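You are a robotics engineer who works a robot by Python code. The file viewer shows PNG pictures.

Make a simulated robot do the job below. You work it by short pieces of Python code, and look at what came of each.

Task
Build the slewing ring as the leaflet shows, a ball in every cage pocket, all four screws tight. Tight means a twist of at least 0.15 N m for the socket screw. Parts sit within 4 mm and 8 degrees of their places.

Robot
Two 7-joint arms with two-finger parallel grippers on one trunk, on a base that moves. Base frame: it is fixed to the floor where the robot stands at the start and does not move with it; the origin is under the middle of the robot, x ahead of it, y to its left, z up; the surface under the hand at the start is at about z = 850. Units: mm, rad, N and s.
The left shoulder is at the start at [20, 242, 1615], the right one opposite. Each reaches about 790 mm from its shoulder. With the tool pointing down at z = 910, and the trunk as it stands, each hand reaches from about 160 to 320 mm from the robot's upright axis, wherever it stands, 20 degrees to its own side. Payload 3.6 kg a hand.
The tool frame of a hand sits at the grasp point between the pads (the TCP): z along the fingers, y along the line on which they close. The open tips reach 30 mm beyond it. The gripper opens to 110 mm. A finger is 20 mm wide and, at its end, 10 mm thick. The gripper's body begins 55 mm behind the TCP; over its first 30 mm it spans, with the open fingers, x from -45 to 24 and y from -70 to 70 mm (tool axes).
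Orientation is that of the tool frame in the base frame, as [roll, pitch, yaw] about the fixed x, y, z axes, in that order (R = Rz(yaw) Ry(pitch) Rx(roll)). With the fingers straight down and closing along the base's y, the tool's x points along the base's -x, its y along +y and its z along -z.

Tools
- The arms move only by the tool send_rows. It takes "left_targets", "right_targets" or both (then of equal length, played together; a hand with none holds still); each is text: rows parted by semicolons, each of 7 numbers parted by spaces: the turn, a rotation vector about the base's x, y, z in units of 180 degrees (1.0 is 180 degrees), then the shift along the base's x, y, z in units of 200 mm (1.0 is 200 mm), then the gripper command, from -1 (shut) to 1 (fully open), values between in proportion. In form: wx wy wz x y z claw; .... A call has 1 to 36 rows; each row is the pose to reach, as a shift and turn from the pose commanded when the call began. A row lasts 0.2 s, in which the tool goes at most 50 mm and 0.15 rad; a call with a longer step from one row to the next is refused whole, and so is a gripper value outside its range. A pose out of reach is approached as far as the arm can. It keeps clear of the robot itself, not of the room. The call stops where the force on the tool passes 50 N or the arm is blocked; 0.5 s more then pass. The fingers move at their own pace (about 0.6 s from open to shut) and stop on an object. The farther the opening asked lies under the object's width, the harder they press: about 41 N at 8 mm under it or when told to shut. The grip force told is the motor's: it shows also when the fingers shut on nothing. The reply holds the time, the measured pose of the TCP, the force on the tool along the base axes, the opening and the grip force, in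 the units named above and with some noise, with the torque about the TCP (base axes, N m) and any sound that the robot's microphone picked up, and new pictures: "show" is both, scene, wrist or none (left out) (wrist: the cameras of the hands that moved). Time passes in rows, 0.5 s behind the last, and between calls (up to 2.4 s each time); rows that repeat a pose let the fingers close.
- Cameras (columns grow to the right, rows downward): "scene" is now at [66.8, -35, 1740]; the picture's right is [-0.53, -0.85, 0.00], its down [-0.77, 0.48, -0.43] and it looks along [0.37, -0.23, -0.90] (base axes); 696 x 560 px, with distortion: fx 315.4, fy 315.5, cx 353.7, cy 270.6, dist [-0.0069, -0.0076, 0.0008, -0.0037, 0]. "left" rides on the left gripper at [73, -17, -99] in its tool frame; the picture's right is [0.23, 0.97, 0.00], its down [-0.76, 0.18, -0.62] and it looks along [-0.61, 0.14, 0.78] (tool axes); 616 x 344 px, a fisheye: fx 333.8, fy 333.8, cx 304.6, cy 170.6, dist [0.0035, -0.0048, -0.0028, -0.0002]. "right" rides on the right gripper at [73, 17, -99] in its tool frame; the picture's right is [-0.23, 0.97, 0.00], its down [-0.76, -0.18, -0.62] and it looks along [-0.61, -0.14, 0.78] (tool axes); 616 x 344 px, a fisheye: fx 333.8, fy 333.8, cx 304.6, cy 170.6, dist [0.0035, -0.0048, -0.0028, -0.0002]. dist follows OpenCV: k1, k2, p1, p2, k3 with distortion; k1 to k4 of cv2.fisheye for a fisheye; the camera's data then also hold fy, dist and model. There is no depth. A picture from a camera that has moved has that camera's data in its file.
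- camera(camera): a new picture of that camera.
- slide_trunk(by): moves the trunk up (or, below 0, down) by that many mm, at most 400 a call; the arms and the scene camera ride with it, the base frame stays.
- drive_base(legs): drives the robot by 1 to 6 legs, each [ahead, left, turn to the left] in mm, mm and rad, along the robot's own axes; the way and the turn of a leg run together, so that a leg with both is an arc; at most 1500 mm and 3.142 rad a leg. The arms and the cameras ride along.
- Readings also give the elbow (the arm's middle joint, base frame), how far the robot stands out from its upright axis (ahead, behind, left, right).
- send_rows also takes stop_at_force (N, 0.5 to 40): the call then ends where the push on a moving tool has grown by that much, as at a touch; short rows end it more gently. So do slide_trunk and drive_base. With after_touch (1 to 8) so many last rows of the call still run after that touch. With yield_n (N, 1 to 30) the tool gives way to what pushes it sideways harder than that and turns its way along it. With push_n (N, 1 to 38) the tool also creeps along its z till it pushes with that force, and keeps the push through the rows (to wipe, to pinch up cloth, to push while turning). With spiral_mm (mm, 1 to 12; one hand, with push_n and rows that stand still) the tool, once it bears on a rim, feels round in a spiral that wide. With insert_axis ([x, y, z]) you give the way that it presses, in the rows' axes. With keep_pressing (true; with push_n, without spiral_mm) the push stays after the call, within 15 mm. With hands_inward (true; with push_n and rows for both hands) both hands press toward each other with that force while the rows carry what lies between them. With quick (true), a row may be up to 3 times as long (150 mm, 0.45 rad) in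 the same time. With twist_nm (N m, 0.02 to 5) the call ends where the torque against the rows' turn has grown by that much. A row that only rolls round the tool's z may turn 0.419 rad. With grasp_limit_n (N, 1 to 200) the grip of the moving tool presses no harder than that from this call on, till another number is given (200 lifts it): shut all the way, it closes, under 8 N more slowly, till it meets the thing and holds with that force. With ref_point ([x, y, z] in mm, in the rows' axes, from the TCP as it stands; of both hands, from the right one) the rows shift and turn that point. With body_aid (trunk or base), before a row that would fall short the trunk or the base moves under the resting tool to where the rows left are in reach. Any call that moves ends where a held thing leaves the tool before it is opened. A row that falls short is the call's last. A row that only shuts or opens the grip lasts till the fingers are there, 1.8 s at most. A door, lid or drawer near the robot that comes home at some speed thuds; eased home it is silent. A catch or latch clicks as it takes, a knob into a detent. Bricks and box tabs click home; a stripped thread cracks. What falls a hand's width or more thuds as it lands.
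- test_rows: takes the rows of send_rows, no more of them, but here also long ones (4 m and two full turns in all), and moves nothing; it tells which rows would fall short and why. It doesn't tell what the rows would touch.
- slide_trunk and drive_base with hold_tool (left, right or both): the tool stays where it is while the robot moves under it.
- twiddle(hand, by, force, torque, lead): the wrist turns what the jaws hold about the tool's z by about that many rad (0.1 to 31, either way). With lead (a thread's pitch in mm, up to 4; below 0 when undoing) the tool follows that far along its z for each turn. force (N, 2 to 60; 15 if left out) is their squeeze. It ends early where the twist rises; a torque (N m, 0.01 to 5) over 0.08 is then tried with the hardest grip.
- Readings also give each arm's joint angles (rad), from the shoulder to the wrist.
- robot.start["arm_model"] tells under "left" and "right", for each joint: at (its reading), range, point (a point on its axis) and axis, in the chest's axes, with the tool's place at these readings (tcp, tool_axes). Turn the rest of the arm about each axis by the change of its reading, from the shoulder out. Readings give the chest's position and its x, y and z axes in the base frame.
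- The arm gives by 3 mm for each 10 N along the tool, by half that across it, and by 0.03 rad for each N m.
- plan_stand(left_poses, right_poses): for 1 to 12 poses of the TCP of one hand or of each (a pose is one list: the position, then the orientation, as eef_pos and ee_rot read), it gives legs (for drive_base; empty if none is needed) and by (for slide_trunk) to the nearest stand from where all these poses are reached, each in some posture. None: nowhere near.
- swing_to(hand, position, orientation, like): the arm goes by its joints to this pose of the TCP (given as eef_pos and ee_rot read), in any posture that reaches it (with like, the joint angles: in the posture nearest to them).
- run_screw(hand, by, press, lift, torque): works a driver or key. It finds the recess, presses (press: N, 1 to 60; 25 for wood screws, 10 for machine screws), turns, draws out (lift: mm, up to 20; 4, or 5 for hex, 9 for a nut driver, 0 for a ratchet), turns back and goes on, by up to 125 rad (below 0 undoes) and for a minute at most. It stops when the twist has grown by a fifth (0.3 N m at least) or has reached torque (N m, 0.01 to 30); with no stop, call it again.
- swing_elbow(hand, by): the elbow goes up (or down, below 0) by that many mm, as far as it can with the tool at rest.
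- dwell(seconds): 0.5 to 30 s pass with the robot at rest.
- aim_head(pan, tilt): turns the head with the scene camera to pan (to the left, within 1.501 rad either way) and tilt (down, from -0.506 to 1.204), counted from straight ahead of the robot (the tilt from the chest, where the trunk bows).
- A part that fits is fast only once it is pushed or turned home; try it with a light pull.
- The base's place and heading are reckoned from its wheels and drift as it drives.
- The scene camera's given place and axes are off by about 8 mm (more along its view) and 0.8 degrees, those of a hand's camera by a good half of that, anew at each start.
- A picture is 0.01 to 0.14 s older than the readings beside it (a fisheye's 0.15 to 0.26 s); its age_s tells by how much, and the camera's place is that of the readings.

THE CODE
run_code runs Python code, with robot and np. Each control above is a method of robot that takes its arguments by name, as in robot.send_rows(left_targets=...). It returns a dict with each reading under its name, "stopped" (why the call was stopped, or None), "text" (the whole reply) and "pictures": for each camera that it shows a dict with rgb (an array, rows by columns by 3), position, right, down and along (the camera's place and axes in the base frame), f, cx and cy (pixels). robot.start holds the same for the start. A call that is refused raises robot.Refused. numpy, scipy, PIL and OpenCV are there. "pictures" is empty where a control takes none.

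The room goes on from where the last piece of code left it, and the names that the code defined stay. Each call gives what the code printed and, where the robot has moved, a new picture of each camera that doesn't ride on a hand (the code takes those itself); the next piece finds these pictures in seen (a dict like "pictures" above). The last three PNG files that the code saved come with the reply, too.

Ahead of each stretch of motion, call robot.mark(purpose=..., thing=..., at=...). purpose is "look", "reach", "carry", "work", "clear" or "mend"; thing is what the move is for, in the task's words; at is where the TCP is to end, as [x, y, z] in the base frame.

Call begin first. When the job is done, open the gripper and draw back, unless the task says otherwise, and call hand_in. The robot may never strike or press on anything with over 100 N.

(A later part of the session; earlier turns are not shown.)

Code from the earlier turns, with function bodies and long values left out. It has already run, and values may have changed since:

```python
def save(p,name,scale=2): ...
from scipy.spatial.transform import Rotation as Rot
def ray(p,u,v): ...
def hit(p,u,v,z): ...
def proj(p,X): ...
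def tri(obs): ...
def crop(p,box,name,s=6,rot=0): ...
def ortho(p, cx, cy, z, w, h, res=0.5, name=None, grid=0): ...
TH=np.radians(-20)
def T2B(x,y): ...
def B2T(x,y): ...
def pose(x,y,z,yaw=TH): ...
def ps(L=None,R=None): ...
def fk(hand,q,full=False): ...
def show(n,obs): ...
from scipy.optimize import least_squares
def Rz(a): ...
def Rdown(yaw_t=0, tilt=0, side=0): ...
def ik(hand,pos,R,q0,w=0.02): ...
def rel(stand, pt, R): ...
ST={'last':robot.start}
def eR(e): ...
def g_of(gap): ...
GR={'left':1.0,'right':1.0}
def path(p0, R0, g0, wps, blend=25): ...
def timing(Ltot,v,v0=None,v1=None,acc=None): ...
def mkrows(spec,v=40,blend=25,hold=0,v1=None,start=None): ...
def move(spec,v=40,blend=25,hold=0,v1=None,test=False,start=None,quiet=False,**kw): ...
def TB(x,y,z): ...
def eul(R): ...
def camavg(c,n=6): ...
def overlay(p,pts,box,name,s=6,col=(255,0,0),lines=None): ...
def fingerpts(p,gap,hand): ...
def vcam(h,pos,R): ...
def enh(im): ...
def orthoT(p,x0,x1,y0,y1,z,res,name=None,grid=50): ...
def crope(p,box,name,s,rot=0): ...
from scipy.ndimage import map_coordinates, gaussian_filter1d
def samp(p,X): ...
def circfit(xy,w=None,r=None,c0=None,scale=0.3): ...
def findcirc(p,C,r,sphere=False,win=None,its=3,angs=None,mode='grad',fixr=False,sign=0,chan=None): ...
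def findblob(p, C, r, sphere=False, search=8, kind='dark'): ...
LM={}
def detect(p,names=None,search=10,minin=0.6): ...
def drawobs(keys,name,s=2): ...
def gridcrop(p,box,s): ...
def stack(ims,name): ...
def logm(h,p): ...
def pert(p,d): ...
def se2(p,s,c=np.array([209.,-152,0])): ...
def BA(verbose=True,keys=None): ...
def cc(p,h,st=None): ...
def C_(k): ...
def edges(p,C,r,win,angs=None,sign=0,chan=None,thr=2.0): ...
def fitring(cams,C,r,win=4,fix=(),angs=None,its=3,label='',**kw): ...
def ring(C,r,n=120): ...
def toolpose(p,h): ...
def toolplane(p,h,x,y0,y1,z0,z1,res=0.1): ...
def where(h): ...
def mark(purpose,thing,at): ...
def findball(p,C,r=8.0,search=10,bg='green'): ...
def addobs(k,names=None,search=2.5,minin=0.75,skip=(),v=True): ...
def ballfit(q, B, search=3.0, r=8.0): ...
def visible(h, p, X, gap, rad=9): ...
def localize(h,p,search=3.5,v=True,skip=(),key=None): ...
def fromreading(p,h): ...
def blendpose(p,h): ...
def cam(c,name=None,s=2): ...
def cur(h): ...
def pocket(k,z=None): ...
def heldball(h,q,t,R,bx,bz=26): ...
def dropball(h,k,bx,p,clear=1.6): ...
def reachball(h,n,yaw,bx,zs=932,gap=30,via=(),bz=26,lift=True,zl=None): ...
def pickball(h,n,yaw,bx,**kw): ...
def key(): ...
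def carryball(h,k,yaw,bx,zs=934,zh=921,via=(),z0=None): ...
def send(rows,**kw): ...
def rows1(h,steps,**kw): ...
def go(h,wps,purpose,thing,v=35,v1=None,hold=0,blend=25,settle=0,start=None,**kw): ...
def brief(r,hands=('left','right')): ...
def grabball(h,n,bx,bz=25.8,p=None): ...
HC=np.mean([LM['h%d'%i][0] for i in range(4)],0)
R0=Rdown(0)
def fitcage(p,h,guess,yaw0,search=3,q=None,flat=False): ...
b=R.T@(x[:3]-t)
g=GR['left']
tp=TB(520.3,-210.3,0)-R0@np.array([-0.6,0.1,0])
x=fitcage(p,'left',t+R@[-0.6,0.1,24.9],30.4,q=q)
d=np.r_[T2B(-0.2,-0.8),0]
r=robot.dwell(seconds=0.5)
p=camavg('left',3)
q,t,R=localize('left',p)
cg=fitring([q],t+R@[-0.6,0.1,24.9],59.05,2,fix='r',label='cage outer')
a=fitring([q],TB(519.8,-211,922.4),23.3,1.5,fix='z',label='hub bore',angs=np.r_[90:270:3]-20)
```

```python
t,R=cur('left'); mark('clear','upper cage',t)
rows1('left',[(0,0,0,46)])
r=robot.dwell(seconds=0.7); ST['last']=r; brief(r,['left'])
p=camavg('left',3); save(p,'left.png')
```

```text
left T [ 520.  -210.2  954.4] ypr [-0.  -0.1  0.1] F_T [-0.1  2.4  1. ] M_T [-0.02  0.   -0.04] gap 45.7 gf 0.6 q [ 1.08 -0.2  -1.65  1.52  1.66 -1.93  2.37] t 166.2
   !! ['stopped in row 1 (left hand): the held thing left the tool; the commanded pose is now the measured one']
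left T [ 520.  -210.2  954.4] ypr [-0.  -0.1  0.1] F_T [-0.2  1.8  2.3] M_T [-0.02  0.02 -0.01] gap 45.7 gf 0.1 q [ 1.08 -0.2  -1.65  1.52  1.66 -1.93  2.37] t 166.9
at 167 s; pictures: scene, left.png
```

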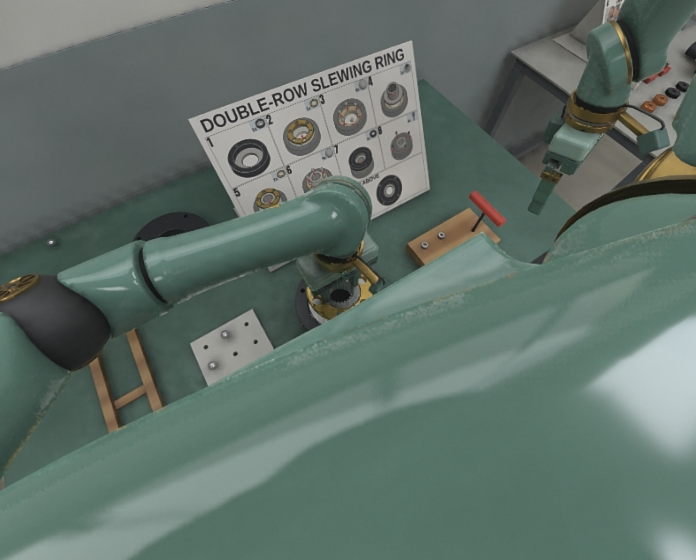

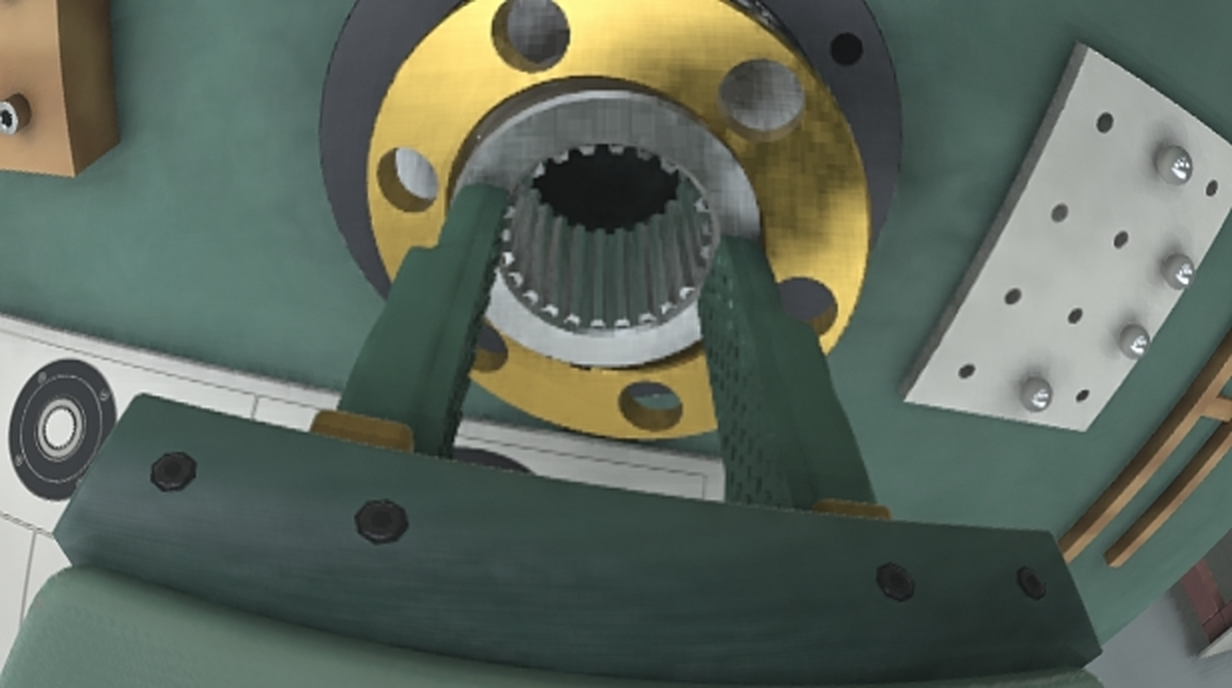

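```python
p=camavg('left',3); q,t,R=localize('left',p)
def cagepnp(q,obs,g0,yaw=30.4):
    L=np.array([48*np.array([np.cos(TH+np.radians(yaw+60*k)),np.sin(TH+np.radians(yaw+60*k)),0]) for k in obs]); U=np.array(list(obs.values()),float)
    f=lambda x:(proj(q,L@Rot.from_rotvec(x[3:]).as_matrix().T+x[:3])-U).ravel()
    s=least_squares(f,np.r_[g0,0,0,0]); x=s.x
    print('cage T',np.round(B2T(*x[:2]),2),'z %.2f'%x[2],'rot deg (about x\',y\',z)',np.round(np.degrees(np.r_[B2T(*x[3:5]),x[5]]),2),'res',np.abs(s.fun).max().round(2)); return x
x=cagepnp(q,{3:(265,16),2:(380.7,48.5),4:(204,89.7),1:(403,153),0:(325,202)},TB(520,-211,920))
Q=Rot.from_rotvec(x[3:]).as_matrix()
overlay(q,np.vstack([ring([0,0,0],r)@Q.T+x[:3] for r in (37,59.2)]+[ring(TB(519.8,-211.1,922.4),34.75)]),(150,0,460,250),'a.png',4)
crope(camavg('scene',4),(285,240,400,335),'b.png',10)
```

```text
loc {'h1': 0.1, 'th2': 0.0, 'th3': 0.1} dTCP [ 0.28  0.65 -0.35] drot [0.     0.0004 0.0006] TCP T [ 519.44 -211.03  955.25]
cage T [ 519.61 -212.73] z 921.15 rot deg (about x',y',z) [14.04  0.4   0.05] res 1.77
at 167 s; pictures: a.png, b.png
```

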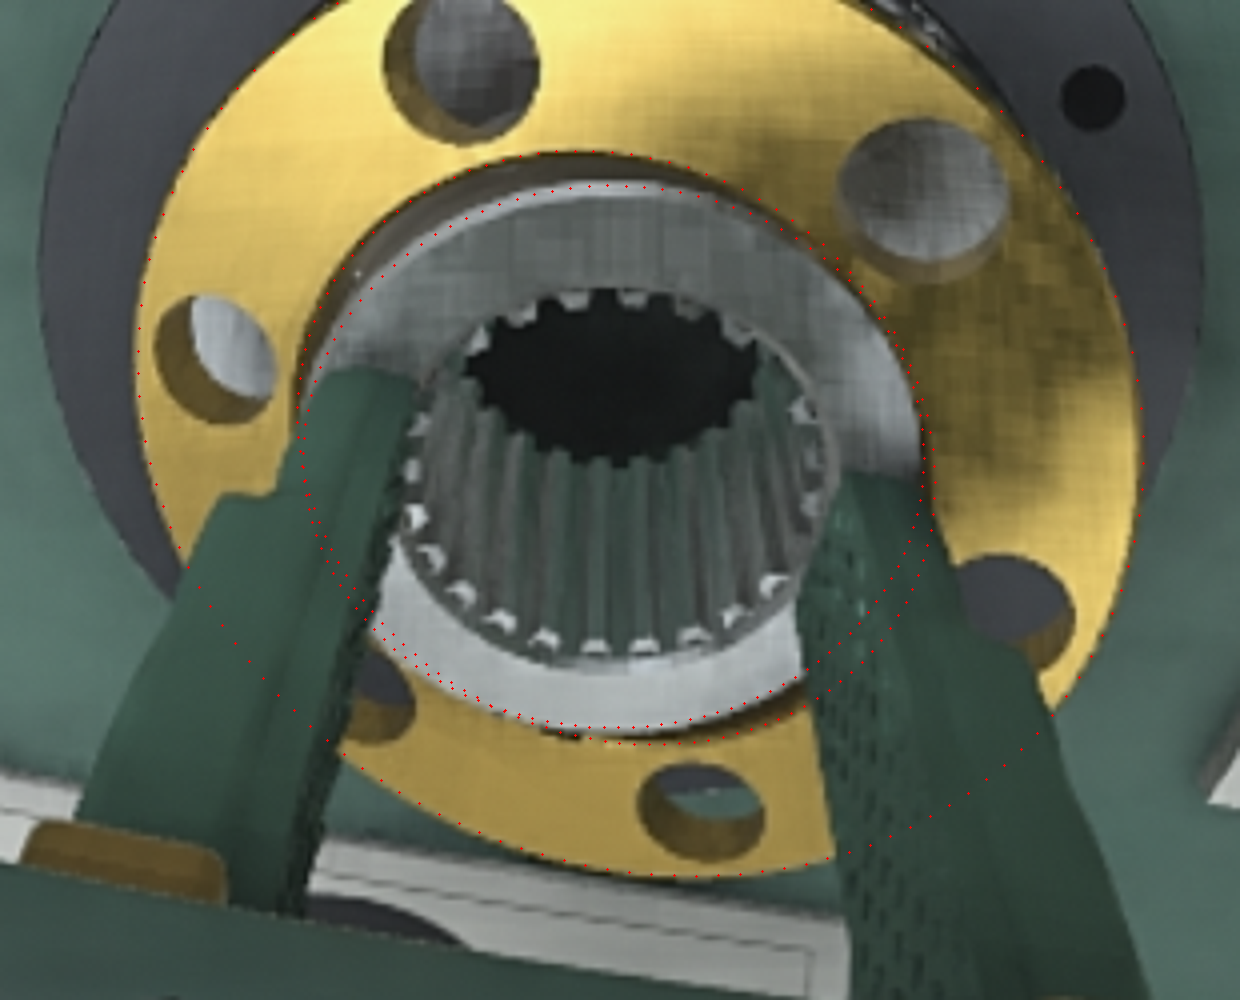

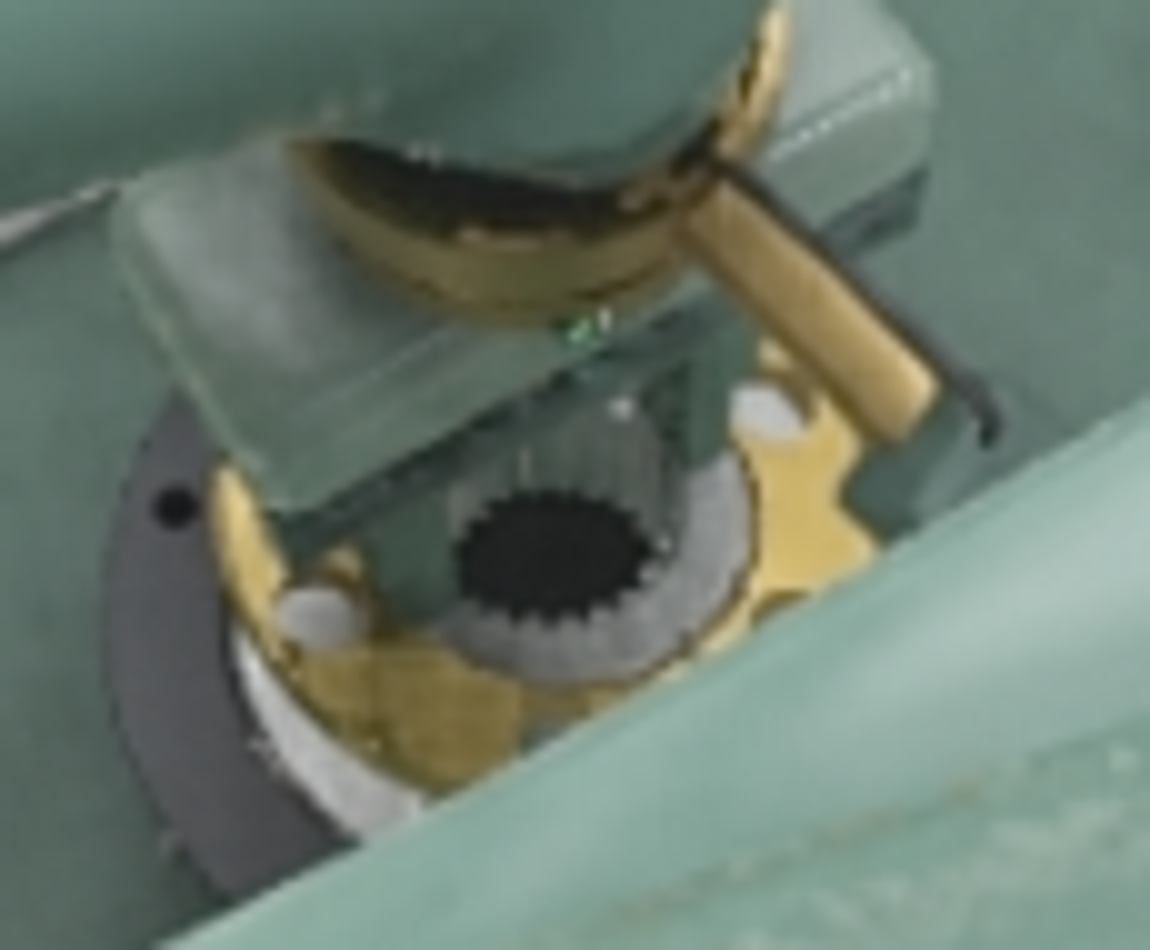

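```python
t,R=cur('left'); mark('mend','upper cage',t+[0,0,20])
rows1('left',[(0,0,6,44),(0,0,14,44),(0,0,20,44),(0,0,21,70),(0,0,21,100)])
r=robot.dwell(seconds=0.7); ST['last']=r; brief(r,['left'])
p=camavg('left',3); save(p,'left.png'); q,t,R=localize('left',p)
overlay(q,np.vstack([ring([0,0,0],r)@Q.T+x[:3] for r in (37,59.2)]+[ring(TB(519.8,-211.1,922.4),34.75)]),(150,0,460,250),'a.png',4)
```

```text
err T [-0.2 -4.9  1.2] len 21
left T [ 519.  -216.6  977.8] ypr [-0.1  0.1 -1. ] F_T [ -1.1 -13.2  -3.5] M_T [-0.61  0.04 -0.01] gap 98.2 gf 0.1 q [ 1.12 -0.2  -1.63  1.56  1.7  -1.95  2.41] t 168.3
left T [ 519.1 -216.4  977.6] ypr [ 0.   0.  -1.2] F_T [ -1.  -12.9  -2.7] M_T [-0.57  0.02 -0.02] gap 98.3 gf 0.0 q [ 1.12 -0.2  -1.63  1.56  1.7  -1.95  2.41] t 169.0
loc {'th2': 0.1, 'th3': 0.1} dTCP [ 0.23  0.34 -0.26] drot [ 0.0003  0.0004 -0.0006] TCP T [ 518.11 -215.65  976.8 ]
at 169 s; pictures: scene, left.png, a.png
```

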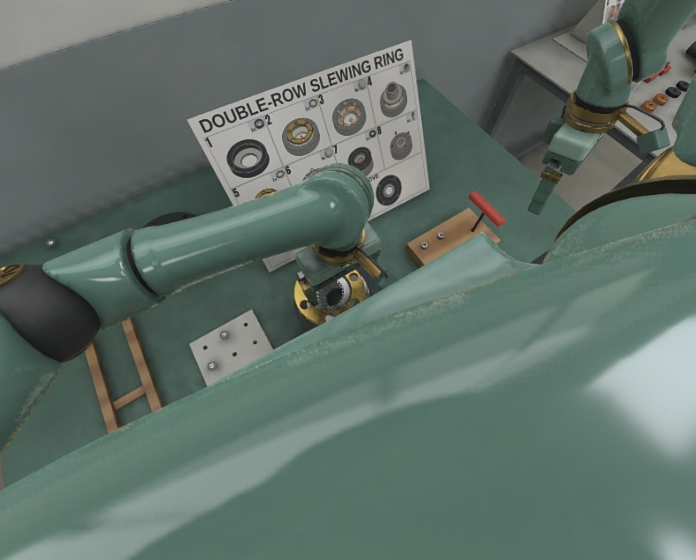

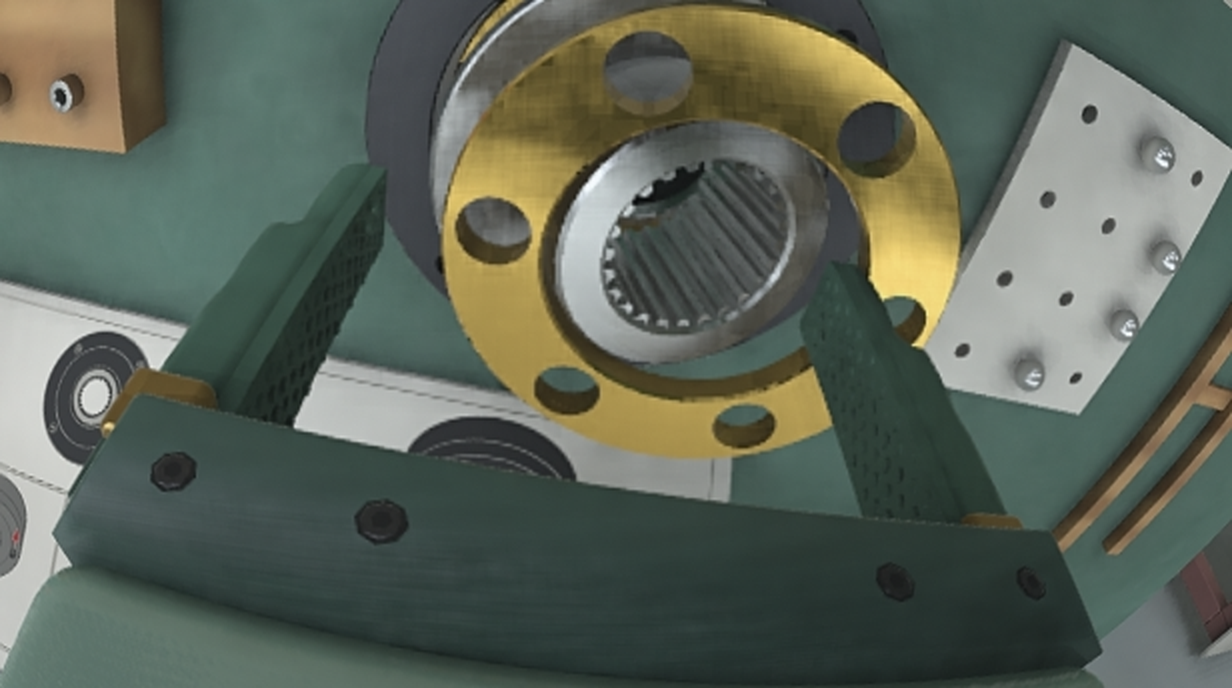

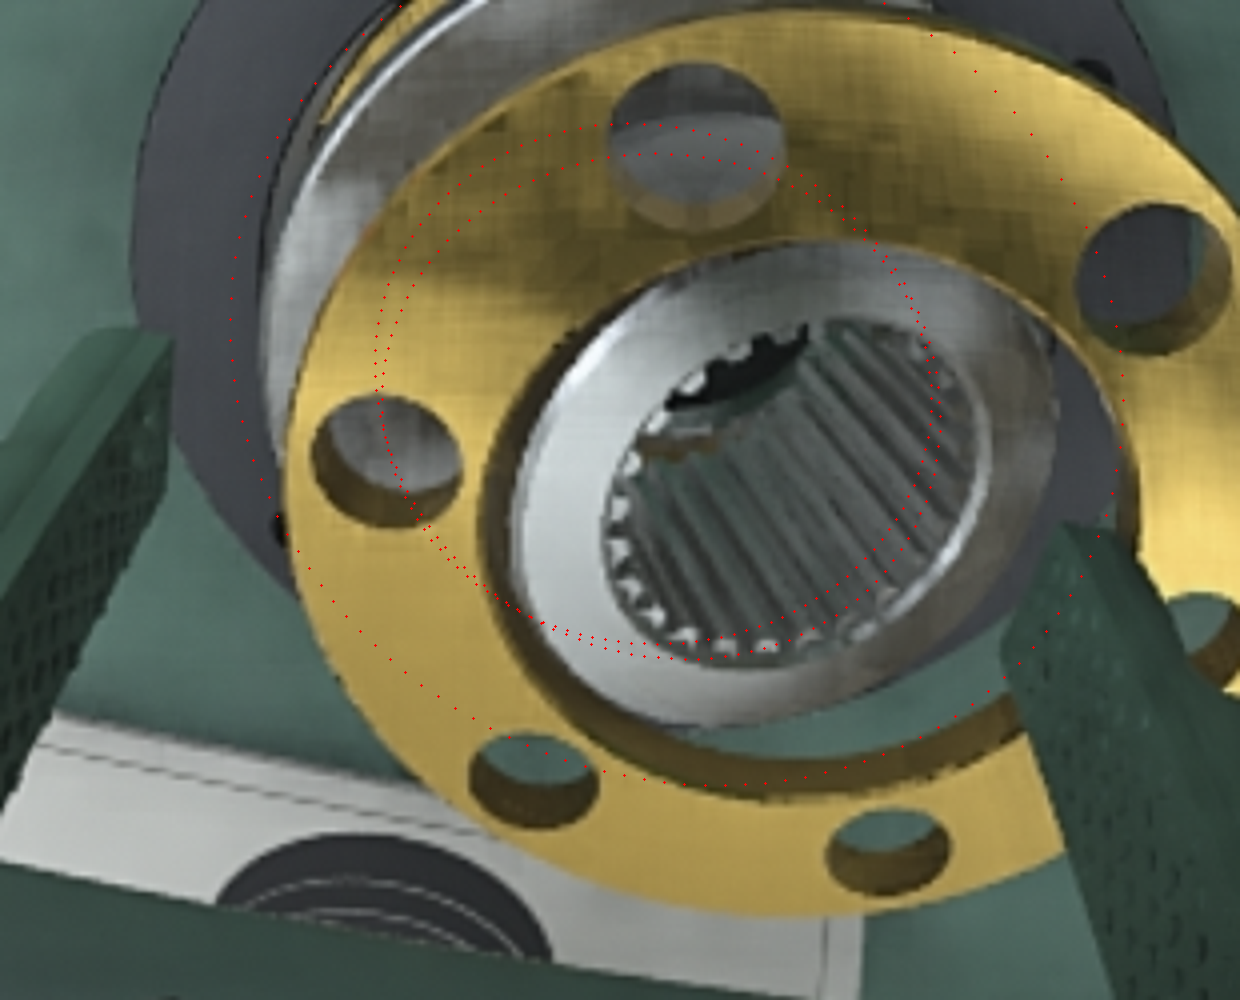

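```python
def fitring3(q,C,n,r,wins=(4,2,1.2,1.0),angs=None,freer=False,label=''):
    C=np.array(C,float); n=np.array(n,float)/np.linalg.norm(n); A=np.radians(np.arange(0,360,3) if angs is None else angs)
    for win in wins:
        e1=np.cross([0,1,0],n); e1/=np.linalg.norm(e1); e2=np.cross(n,e1); D=np.outer(np.cos(A),e1)+np.outer(np.sin(A),e2)
        tt=np.linspace(-win,win,31)+r; v,ok=samp(q,(C+D[:,None]*tt[None,:,None]).reshape(-1,3)); v=v.reshape(len(A),31,3); ok=ok.reshape(len(A),31).all(1)
        G=np.linalg.norm(gaussian_filter1d(v,max(0.25/(tt[1]-tt[0]),.7),axis=1,order=1,mode='nearest'),axis=2); j=G[:,1:-1].argmax(1)+1; ok&=(j>1)&(j<29)
        d=(C+D*tt[j][:,None])[ok]-q['position']; d/=np.linalg.norm(d,axis=1,keepdims=True)
        def f(x):
            nn=n+x[3]*e1+x[4]*e2; nn/=np.linalg.norm(nn); X=q['position']+d*(((x[:3]-q['position'])@nn)/(d@nn))[:,None]; return np.linalg.norm(X-x[:3],axis=1)-r
        s=least_squares(f,np.r_[C,0,0],loss='cauchy',f_scale=0.3); C=s.x[:3]; n=n+s.x[3]*e1+s.x[4]*e2; n/=np.linalg.norm(n)
    print(label,'T',np.round(np.r_[B2T(*C[:2]),C[2]],1),'n T',np.round(np.r_[B2T(*n[:2]),n[2]],3),'tilt %.1f'%np.degrees(np.arccos(n[2])),'inl %.2f'%(np.abs(s.fun)<0.4).mean(),len(d)); return C,n
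def ring3(C,n,r,m=120):
    e1=np.cross([0,1,0],n); e1/=np.linalg.norm(e1); e2=np.cross(n,e1); A=np.linspace(0,2*np.pi,m,endpoint=False); return C+r*(np.outer(np.cos(A),e1)+np.outer(np.sin(A),e2))
def pts2ring(q,uvs,r,C0,n0):
    d=np.array([ray(q,*u) for u in uvs])
    def f(x):
        nn=np.r_[x[3:5],1]; nn/=np.linalg.norm(nn); X=q['position']+d*(((x[:3]-q['position'])@nn)/(d@nn))[:,None]; return np.linalg.norm(X-x[:3],axis=1)-r
    s=least_squares(f,np.r_[C0,n0[:2]/n0[2]]); n=np.r_[s.x[3:5],1]; n/=np.linalg.norm(n)
    print('ring T',np.round(np.r_[B2T(*s.x[:2]),s.x[2]],1),'n T',np.round(np.r_[B2T(*n[:2]),n[2]],3),'tilt %.1f'%np.degrees(np.arccos(n[2])),'res',np.abs(s.fun).max().round(2)); return s.x[:3],n
x2=cagepnp(q,{3:(324,36),2:(438.5,69.5),4:(246.5,115),5:(283.3,195),0:(372,213)},TB(520,-185,945))
c4=lambda u,v:(150+(u+.5)/4-.5,(v+.5)/4-.5)
hc,hn=pts2ring(q,[c4(*a) for a in [(518,550),(560,405),(700,280),(1057,400),(1010,570),(880,685),(700,728),(580,685)]],35.2,TB(520,-190,925),TB(0,0.4,1))
ho=fitring([q],HC,82.8,5,fix='zr',angs=np.r_[60:130:2,225:290:2]-20,label='housing outer')
Q2=Rot.from_rotvec(x2[3:]).as_matrix()
overlay(q,np.vstack([ring([0,0,0],r)@Q2.T+x2[:3] for r in (37,59.2)]+[ring3(hc,hn,35.2),ring3(hc-41.5*hn,hn,59.7),ring(ho[:3],82.8),ring(ho[:3],61.5)]),(150,0,500,250),'a.png',4)
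crope(camavg('scene',4),(275,240,400,335),'b.png',10); crope(camavg('right',4),(516,70,616,260),'c.png',6,180)
```

```text
cage T [ 519.02 -193.31] z 948.52 rot deg (about x',y',z) [2.16 0.5  0.01] res 0.11
ring T [ 520.8 -192.6  935.4] n T [0.008 0.305 0.952] tilt 17.7 res 0.18
housing outer T [ 519.63 -210.28] z 883.99 r 82.80 n 55 inl 0.65
at 169 s; pictures: a.png, b.png, c.png
```

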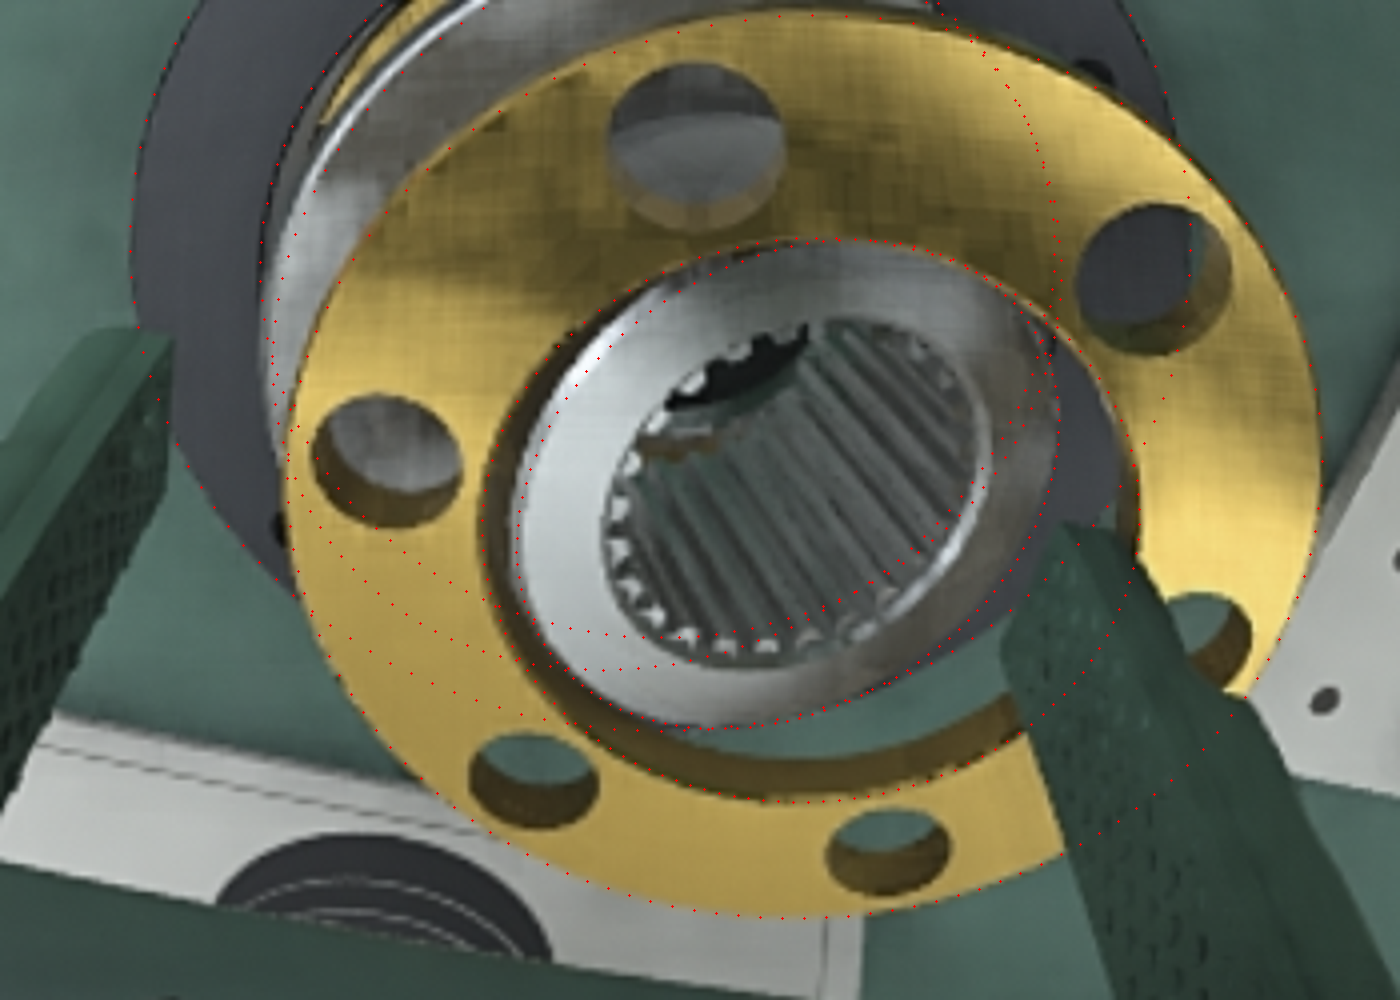

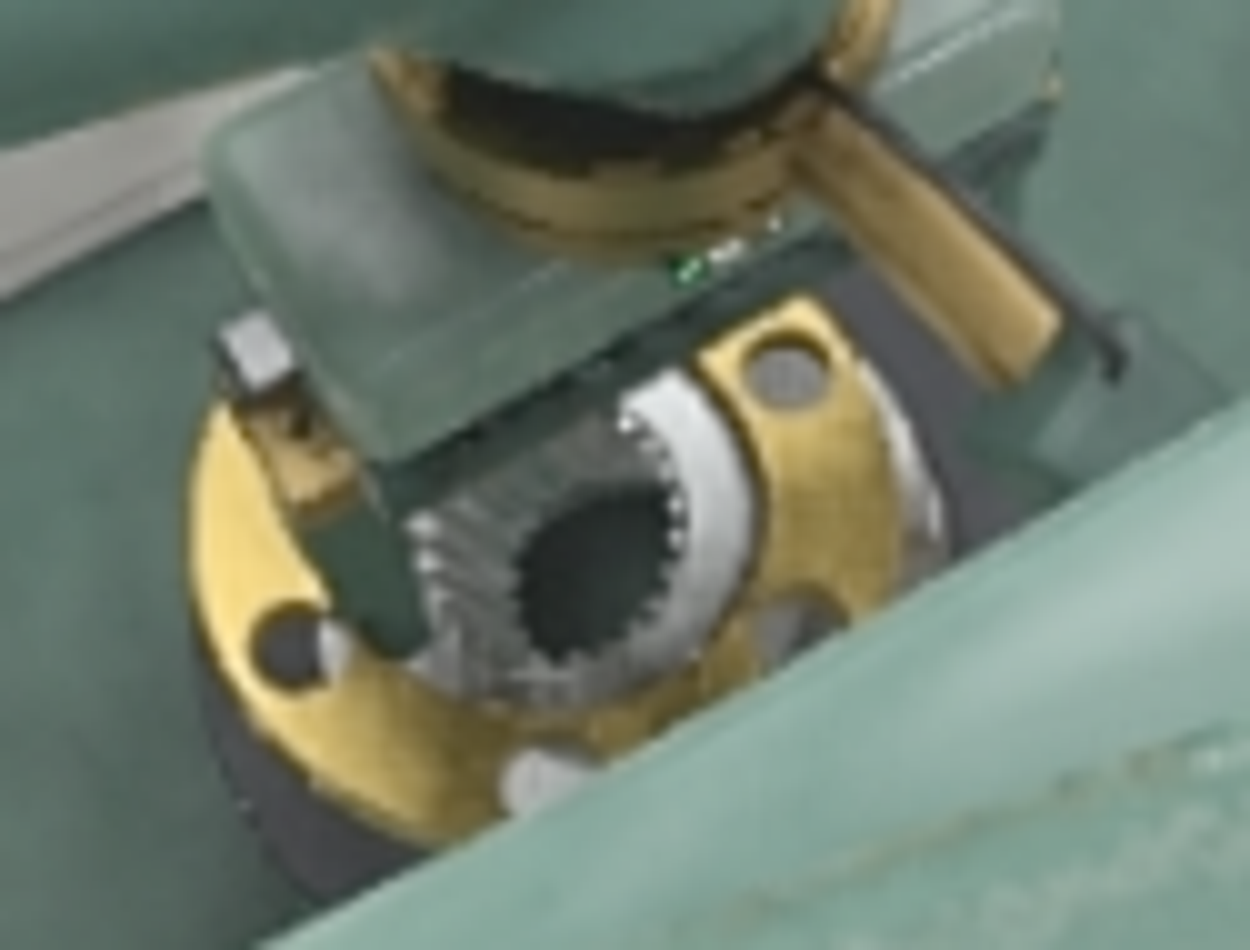

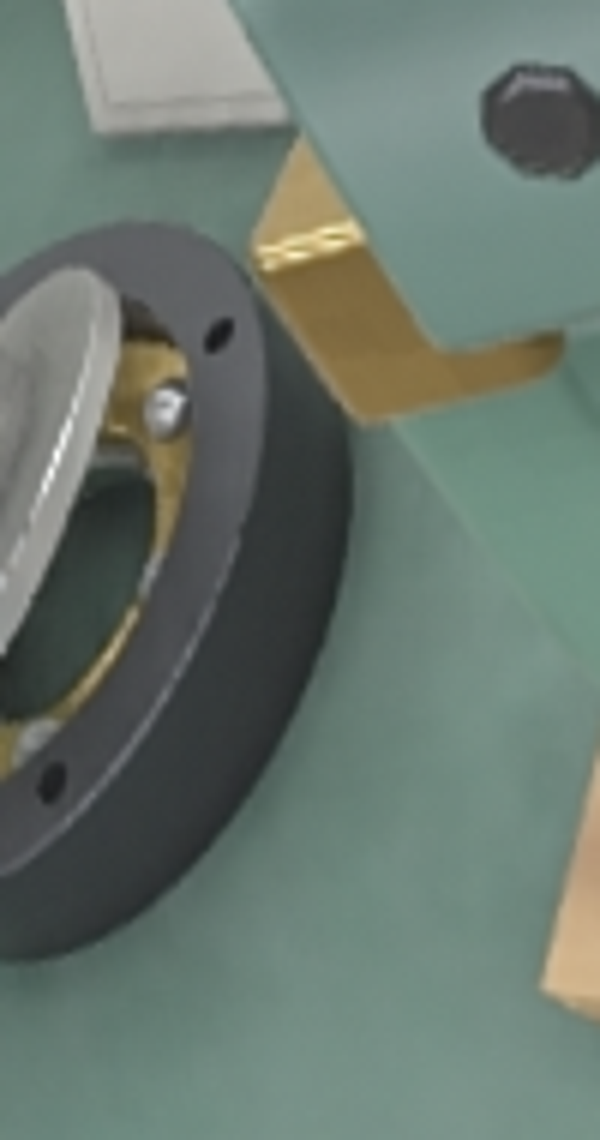

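```python
t,R=cur('left'); st=[]
for f in np.linspace(0,1,15)[1:]:
    a=np.radians(44.3-17.7*f); dy=-92.8*np.cos(a)+66.4; dz=92.8*np.sin(a)-64.8
    st.append((*T2B(0,dy),dz*0.96,100))
mark('mend','hub',t+np.array(st[-1][:3])); print(np.round(st[-1],1))
rows1('left',st)
r=robot.dwell(seconds=0.7); ST['last']=r; brief(r,['left'])
p=camavg('left',3); save(p,'left.png'); q,t,R=localize('left',p); crope(camavg('right',4),(516,70,616,260),'c.png',6,180)
```

```text
[ -5.7 -15.6 -22.3 100. ]
   err T [ 0.4 -2.4  1. ] len 28
left T [ 519.5 -230.6  955.3] ypr [-0.1 -0.2 -0.7] F_T [ 2.3 -9.   3.1] M_T [-0.11  0.   -0.04] gap 98.9 gf 0.0 q [ 1.07 -0.25 -1.64  1.45  1.64 -1.9   2.34] t 172.0
left T [ 519.4 -230.8  955. ] ypr [-0.1 -0.2 -0.3] F_T [  1.7 -10.    3.1] M_T [-0.19 -0.01 -0.06] gap 98.9 gf 0.0 q [ 1.08 -0.25 -1.65  1.45  1.64 -1.91  2.34] t 172.7
loc {'h1': 0.1, 'th2': 0.1, 'th3': 0.0} dTCP [-0.07 -0.25  0.27] drot [0.0004 0.0003 0.0006] TCP T [ 518.67 -231.01  955.45]
at 173 s; pictures: scene, left.png, c.png
```

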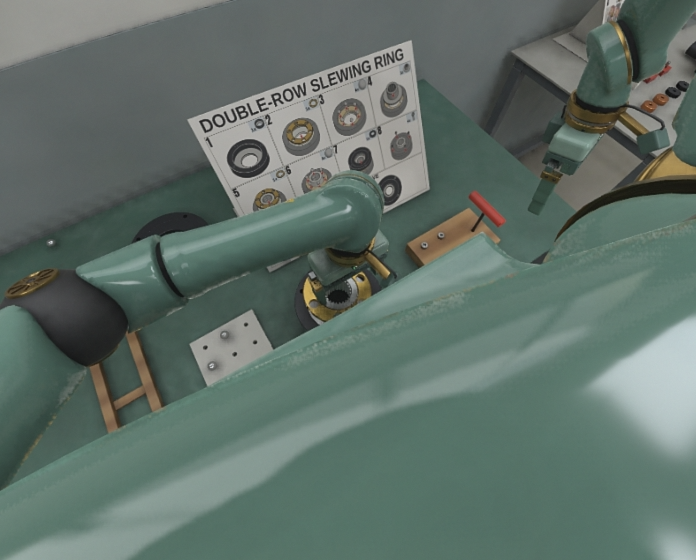

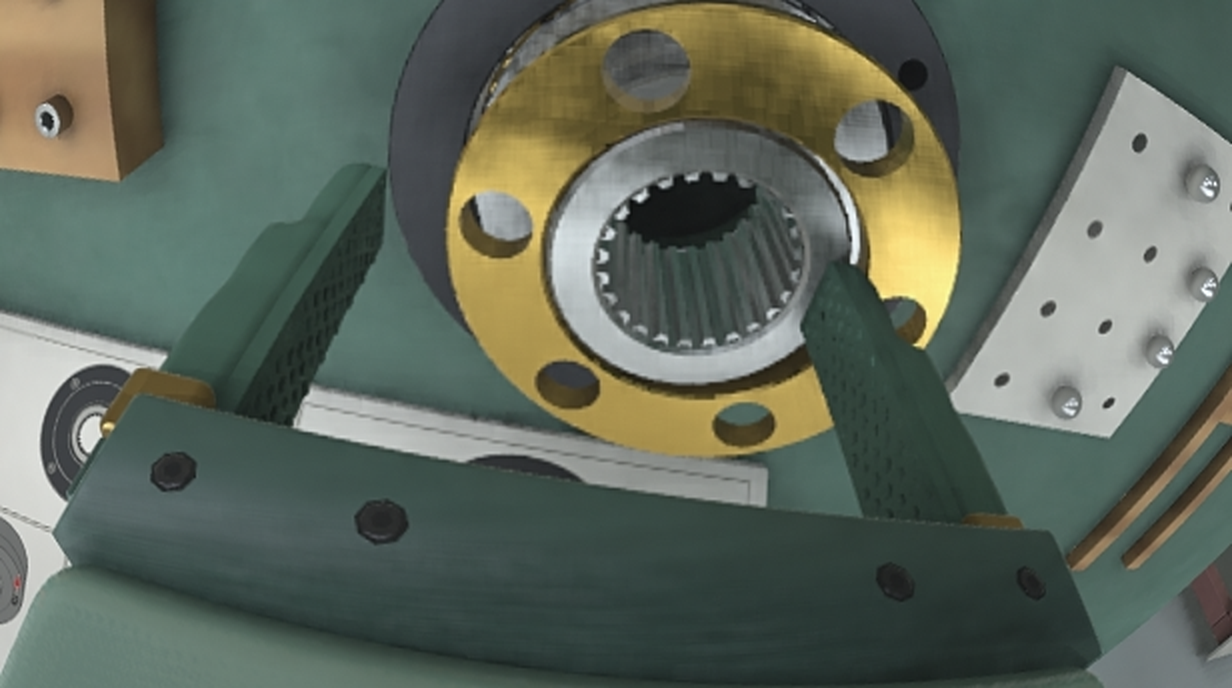

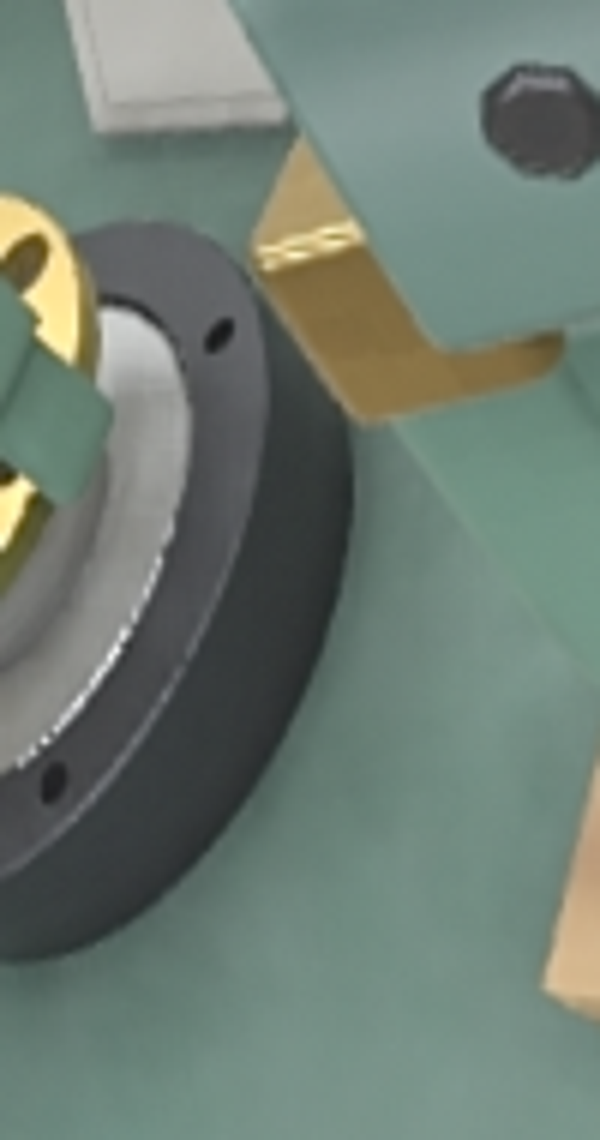

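```python
x2=cagepnp(q,{3:(323.3,35.5),2:(437.3,68.5),4:(248,112),5:(284,192),0:(372.2,211.7)},TB(520,-208,928))
Q2=Rot.from_rotvec(x2[3:]).as_matrix()
cc_,cn=fitring3(q,x2[:3],Q2[:,2],59.05,wins=(1.5,1,1),label='cage outer')
hc,hn=fitring3(q,TB(520,-209,923.5),[0,0,1],34.75,wins=(2,1.2,1),label='hub top')
hc2,hn2=fitring3(q,hc,hn,25,wins=(1.2,1),label='hub top inner')
overlay(q,np.vstack([ring([0,0,0],r)@Q2.T+x2[:3] for r in (37,59.2)]+[ring3(hc,hn,34.75),ring3(hc-41.5*hn,hn,59.7)]),(180,0,500,250),'a.png',4)
```

```text
cage T [ 519.98 -208.19] z 925.61 rot deg (about x',y',z) [4.88 0.42 0.2 ] res 0.44
cage outer T [ 519.8 -208.9  926.5] n T [ 0.014 -0.094  0.995] tilt 5.4 inl 0.78 117
hub top T [ 519.3 -208.7  923.4] n T [-0.03   0.011  0.999] tilt 1.8 inl 0.83 120
hub top inner T [ 520.  -209.   924.3] n T [ 0.01  -0.001  1.   ] tilt 0.6 inl 0.93 120
at 173 s; pictures: a.png
```

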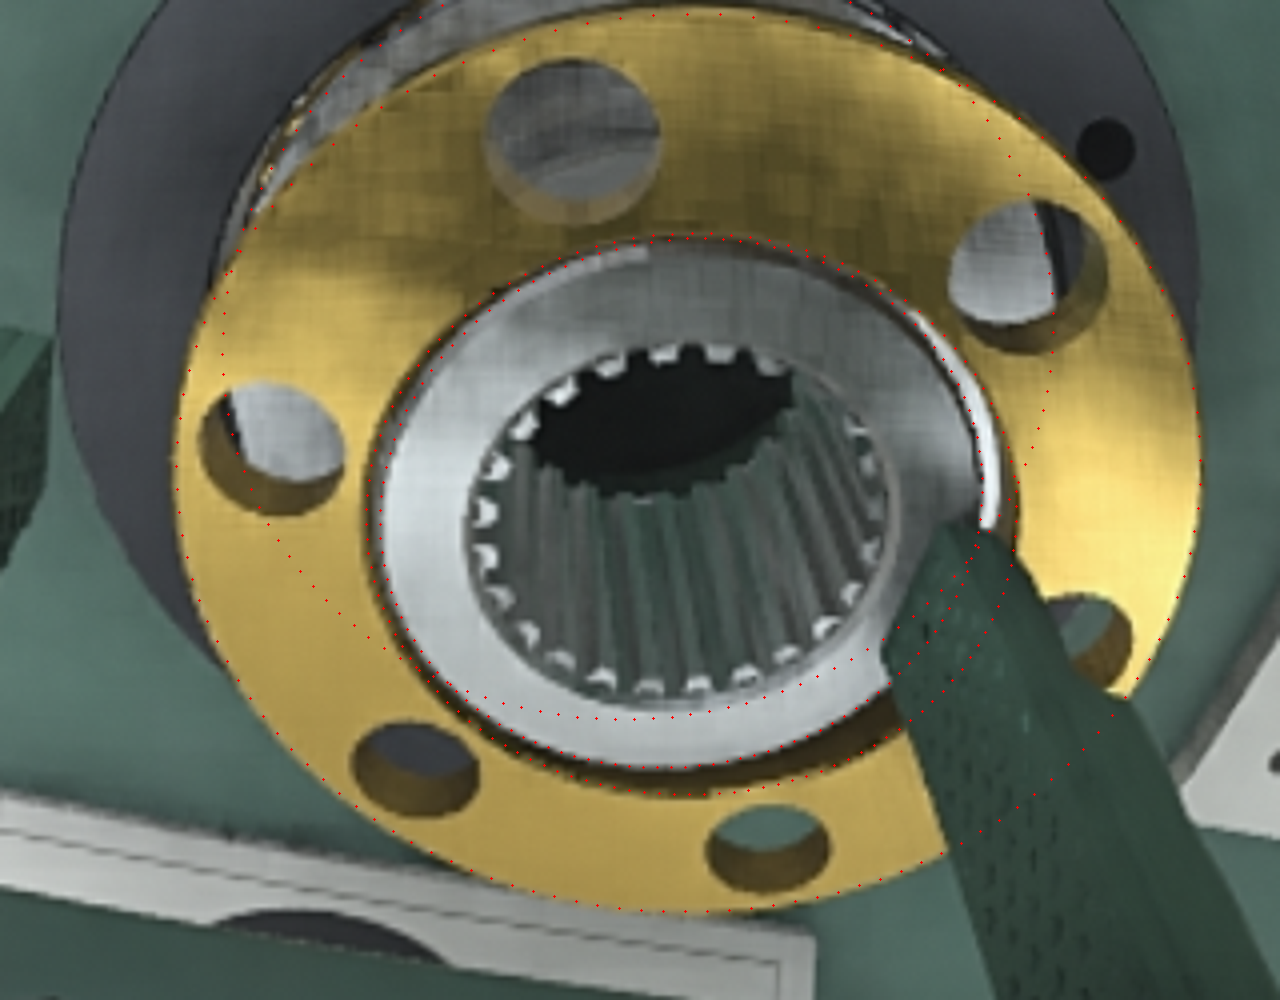

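```python
t,R=cur('left'); mark('mend','upper cage',t)
rows1('left',[(*T2B(0,-3),0.6,84)])
r=robot.dwell(seconds=0.7); ST['last']=r; brief(r,['left'])
p=camavg('left',3); save(p,'left.png'); q,t,R=localize('left',p); crope(camavg('right',4),(516,70,616,260),'c.png',6,180)
```

```text
err T [-0.2  1.1 -0.1] len 3
left T [ 518.9 -230.2  954.8] ypr [-0.1  0.   0.6] F_T [ 0.4  2.6 -1.8] M_T [ 0.09 -0.04 -0.03] gap 84.2 gf 1.9 q [ 1.08 -0.27 -1.65  1.43  1.66 -1.92  2.34] t 173.4
left T [ 518.9 -230.2  954.8] ypr [-0.1  0.   0.6] F_T [0.2 3.9 0.2] M_T [ 0.06 -0.03 -0.03] gap 84.2 gf 2.1 q [ 1.08 -0.27 -1.65  1.43  1.66 -1.92  2.34] t 174.1
loc {'h1': 0.1, 'th2': 0.1, 'th3': 0.2} dTCP [-0.18  0.28 -0.36] drot [-0.0008  0.001  -0.0007] TCP T [ 518.5  -229.73  954.98]
at 174 s; pictures: scene, left.png, c.png
```

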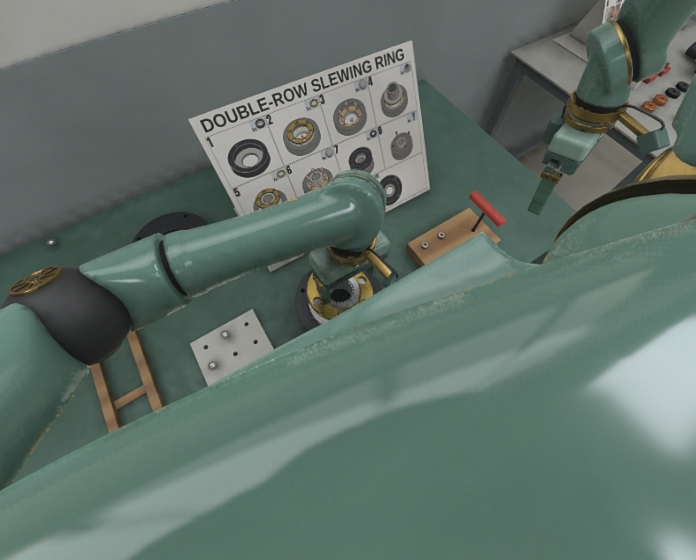

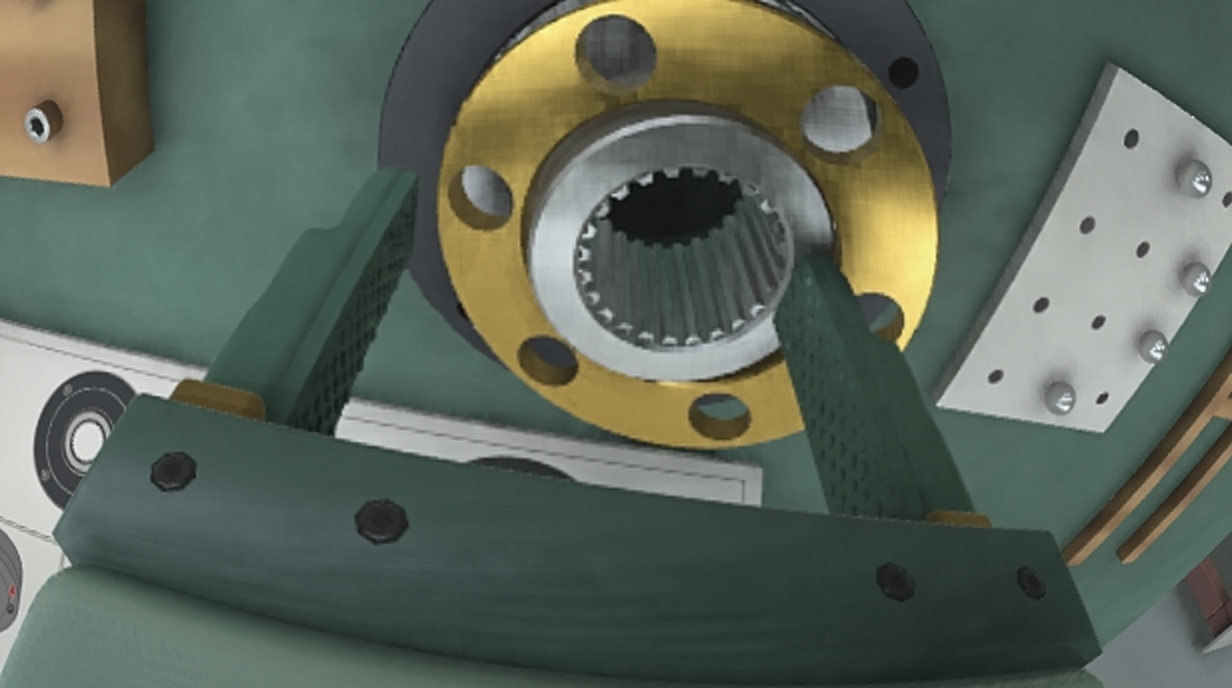

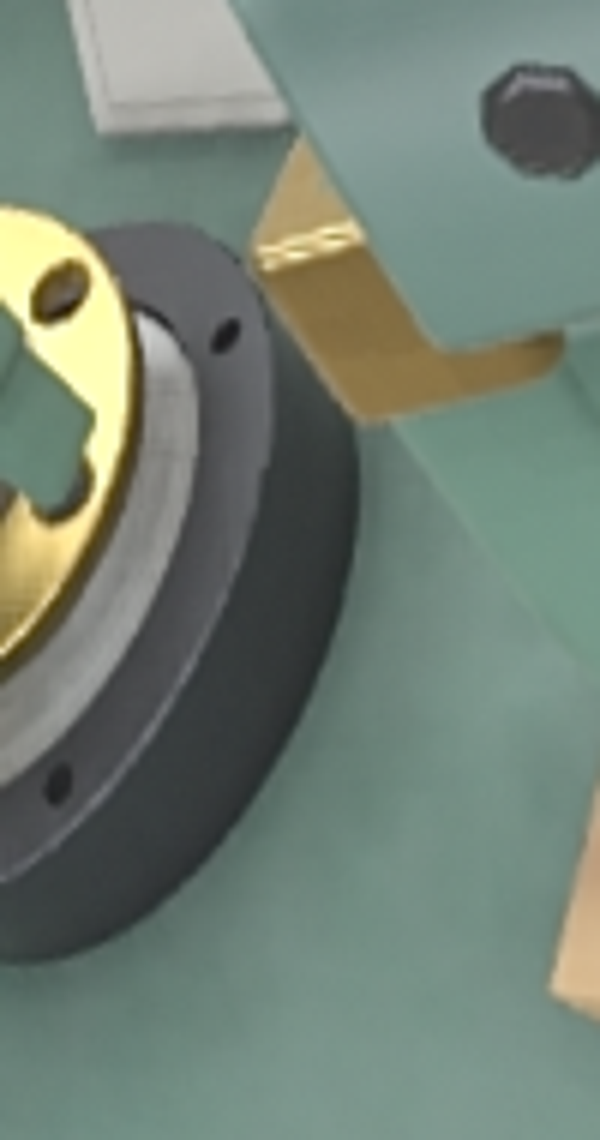

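```python
q,t,R=localize('left',p,skip=['h0','h1','h2','h3'])
x2=cagepnp(q,{3:(307.7,26.3),2:(420.5,61.3),4:(240.3,98.7),5:(274,180),0:(360,208)},TB(520,-212,921))
Q2=Rot.from_rotvec(x2[3:]).as_matrix()
cc_,cn=fitring3(q,x2[:3],Q2[:,2],59.05,wins=(1.5,1,1),label='cage outer')
hc2,hn2=fitring3(q,TB(520,-212,923),[0,0,1],25,wins=(2,1.2,1),label='hub top inner')
ho=fitring([q],HC,82.8,4,fix='zr',angs=np.r_[60:130:2,225:290:2]-20,label='housing outer')
o=findblob(q,LM['h1'][0],4.4,search=4); print('h1',B2T(*(o['C']-LM['h1'][0])[:2]))
for pt in [[10,42.1,30],[10,52.1,30],[0,52.1,30],[10,52.1,25],[0,52.1,25]]:
    X=t+R@pt; c=Q2.T@(X-x2[:3]); print(pt,'T',np.round(np.r_[B2T(*X[:2]),X[2]],1),'cage r %.1f z %.1f'%(np.hypot(*c[:2]),c[2]))
fp=np.array([[xx,yy,zz] for xx in (10,) for yy in (42.1,52.1) for zz in np.arange(10,31,1)])@R.T+t
overlay(q,np.vstack([ring([0,0,0],r,200)@Q2.T+x2[:3] for r in (37,59.2)]+[fp]),(360,80,480,200),'a.png',10)
crope(camavg('scene',6),(290,260,370,330),'b.png',14)
```

```text
loc {'th2': 0.1, 'th3': 0.1} dTCP [-0.21 -0.2  -0.25] drot [-0.      0.0007 -0.0004] TCP T [ 518.47 -230.21  955.09]
cage T [ 519.54 -213.42] z 920.56 rot deg (about x',y',z) [1.39e+01 1.00e-02 4.40e-01] res 0.27
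cage outer T [ 519.5 -213.5  921.2] n T [ 0.009 -0.232  0.973] tilt 13.4 inl 0.79 108
hub top inner T [ 520.8 -211.9  923.5] n T [ 0.038 -0.032  0.999] tilt 2.8 inl 0.77 120
housing outer T [ 520.13 -210.74] z 883.99 r 82.80 n 50 inl 0.74
h1 [-0.0329427  -0.42969096]
[10, 42.1, 30] T [ 508.6 -187.8  925.5] cage r 28.3 z -1.4
[10, 52.1, 30] T [ 508.6 -177.8  925.6] cage r 37.4 z -3.7
[0, 52.1, 30] T [ 518.6 -177.8  925.6] cage r 35.8 z -3.7
[10, 52.1, 25] T [ 508.6 -177.8  930.6] cage r 38.5 z 1.2
[0, 52.1, 25] T [ 518.6 -177.9  930.6] cage r 36.9 z 1.2
at 174 s; pictures: a.png, b.png
```

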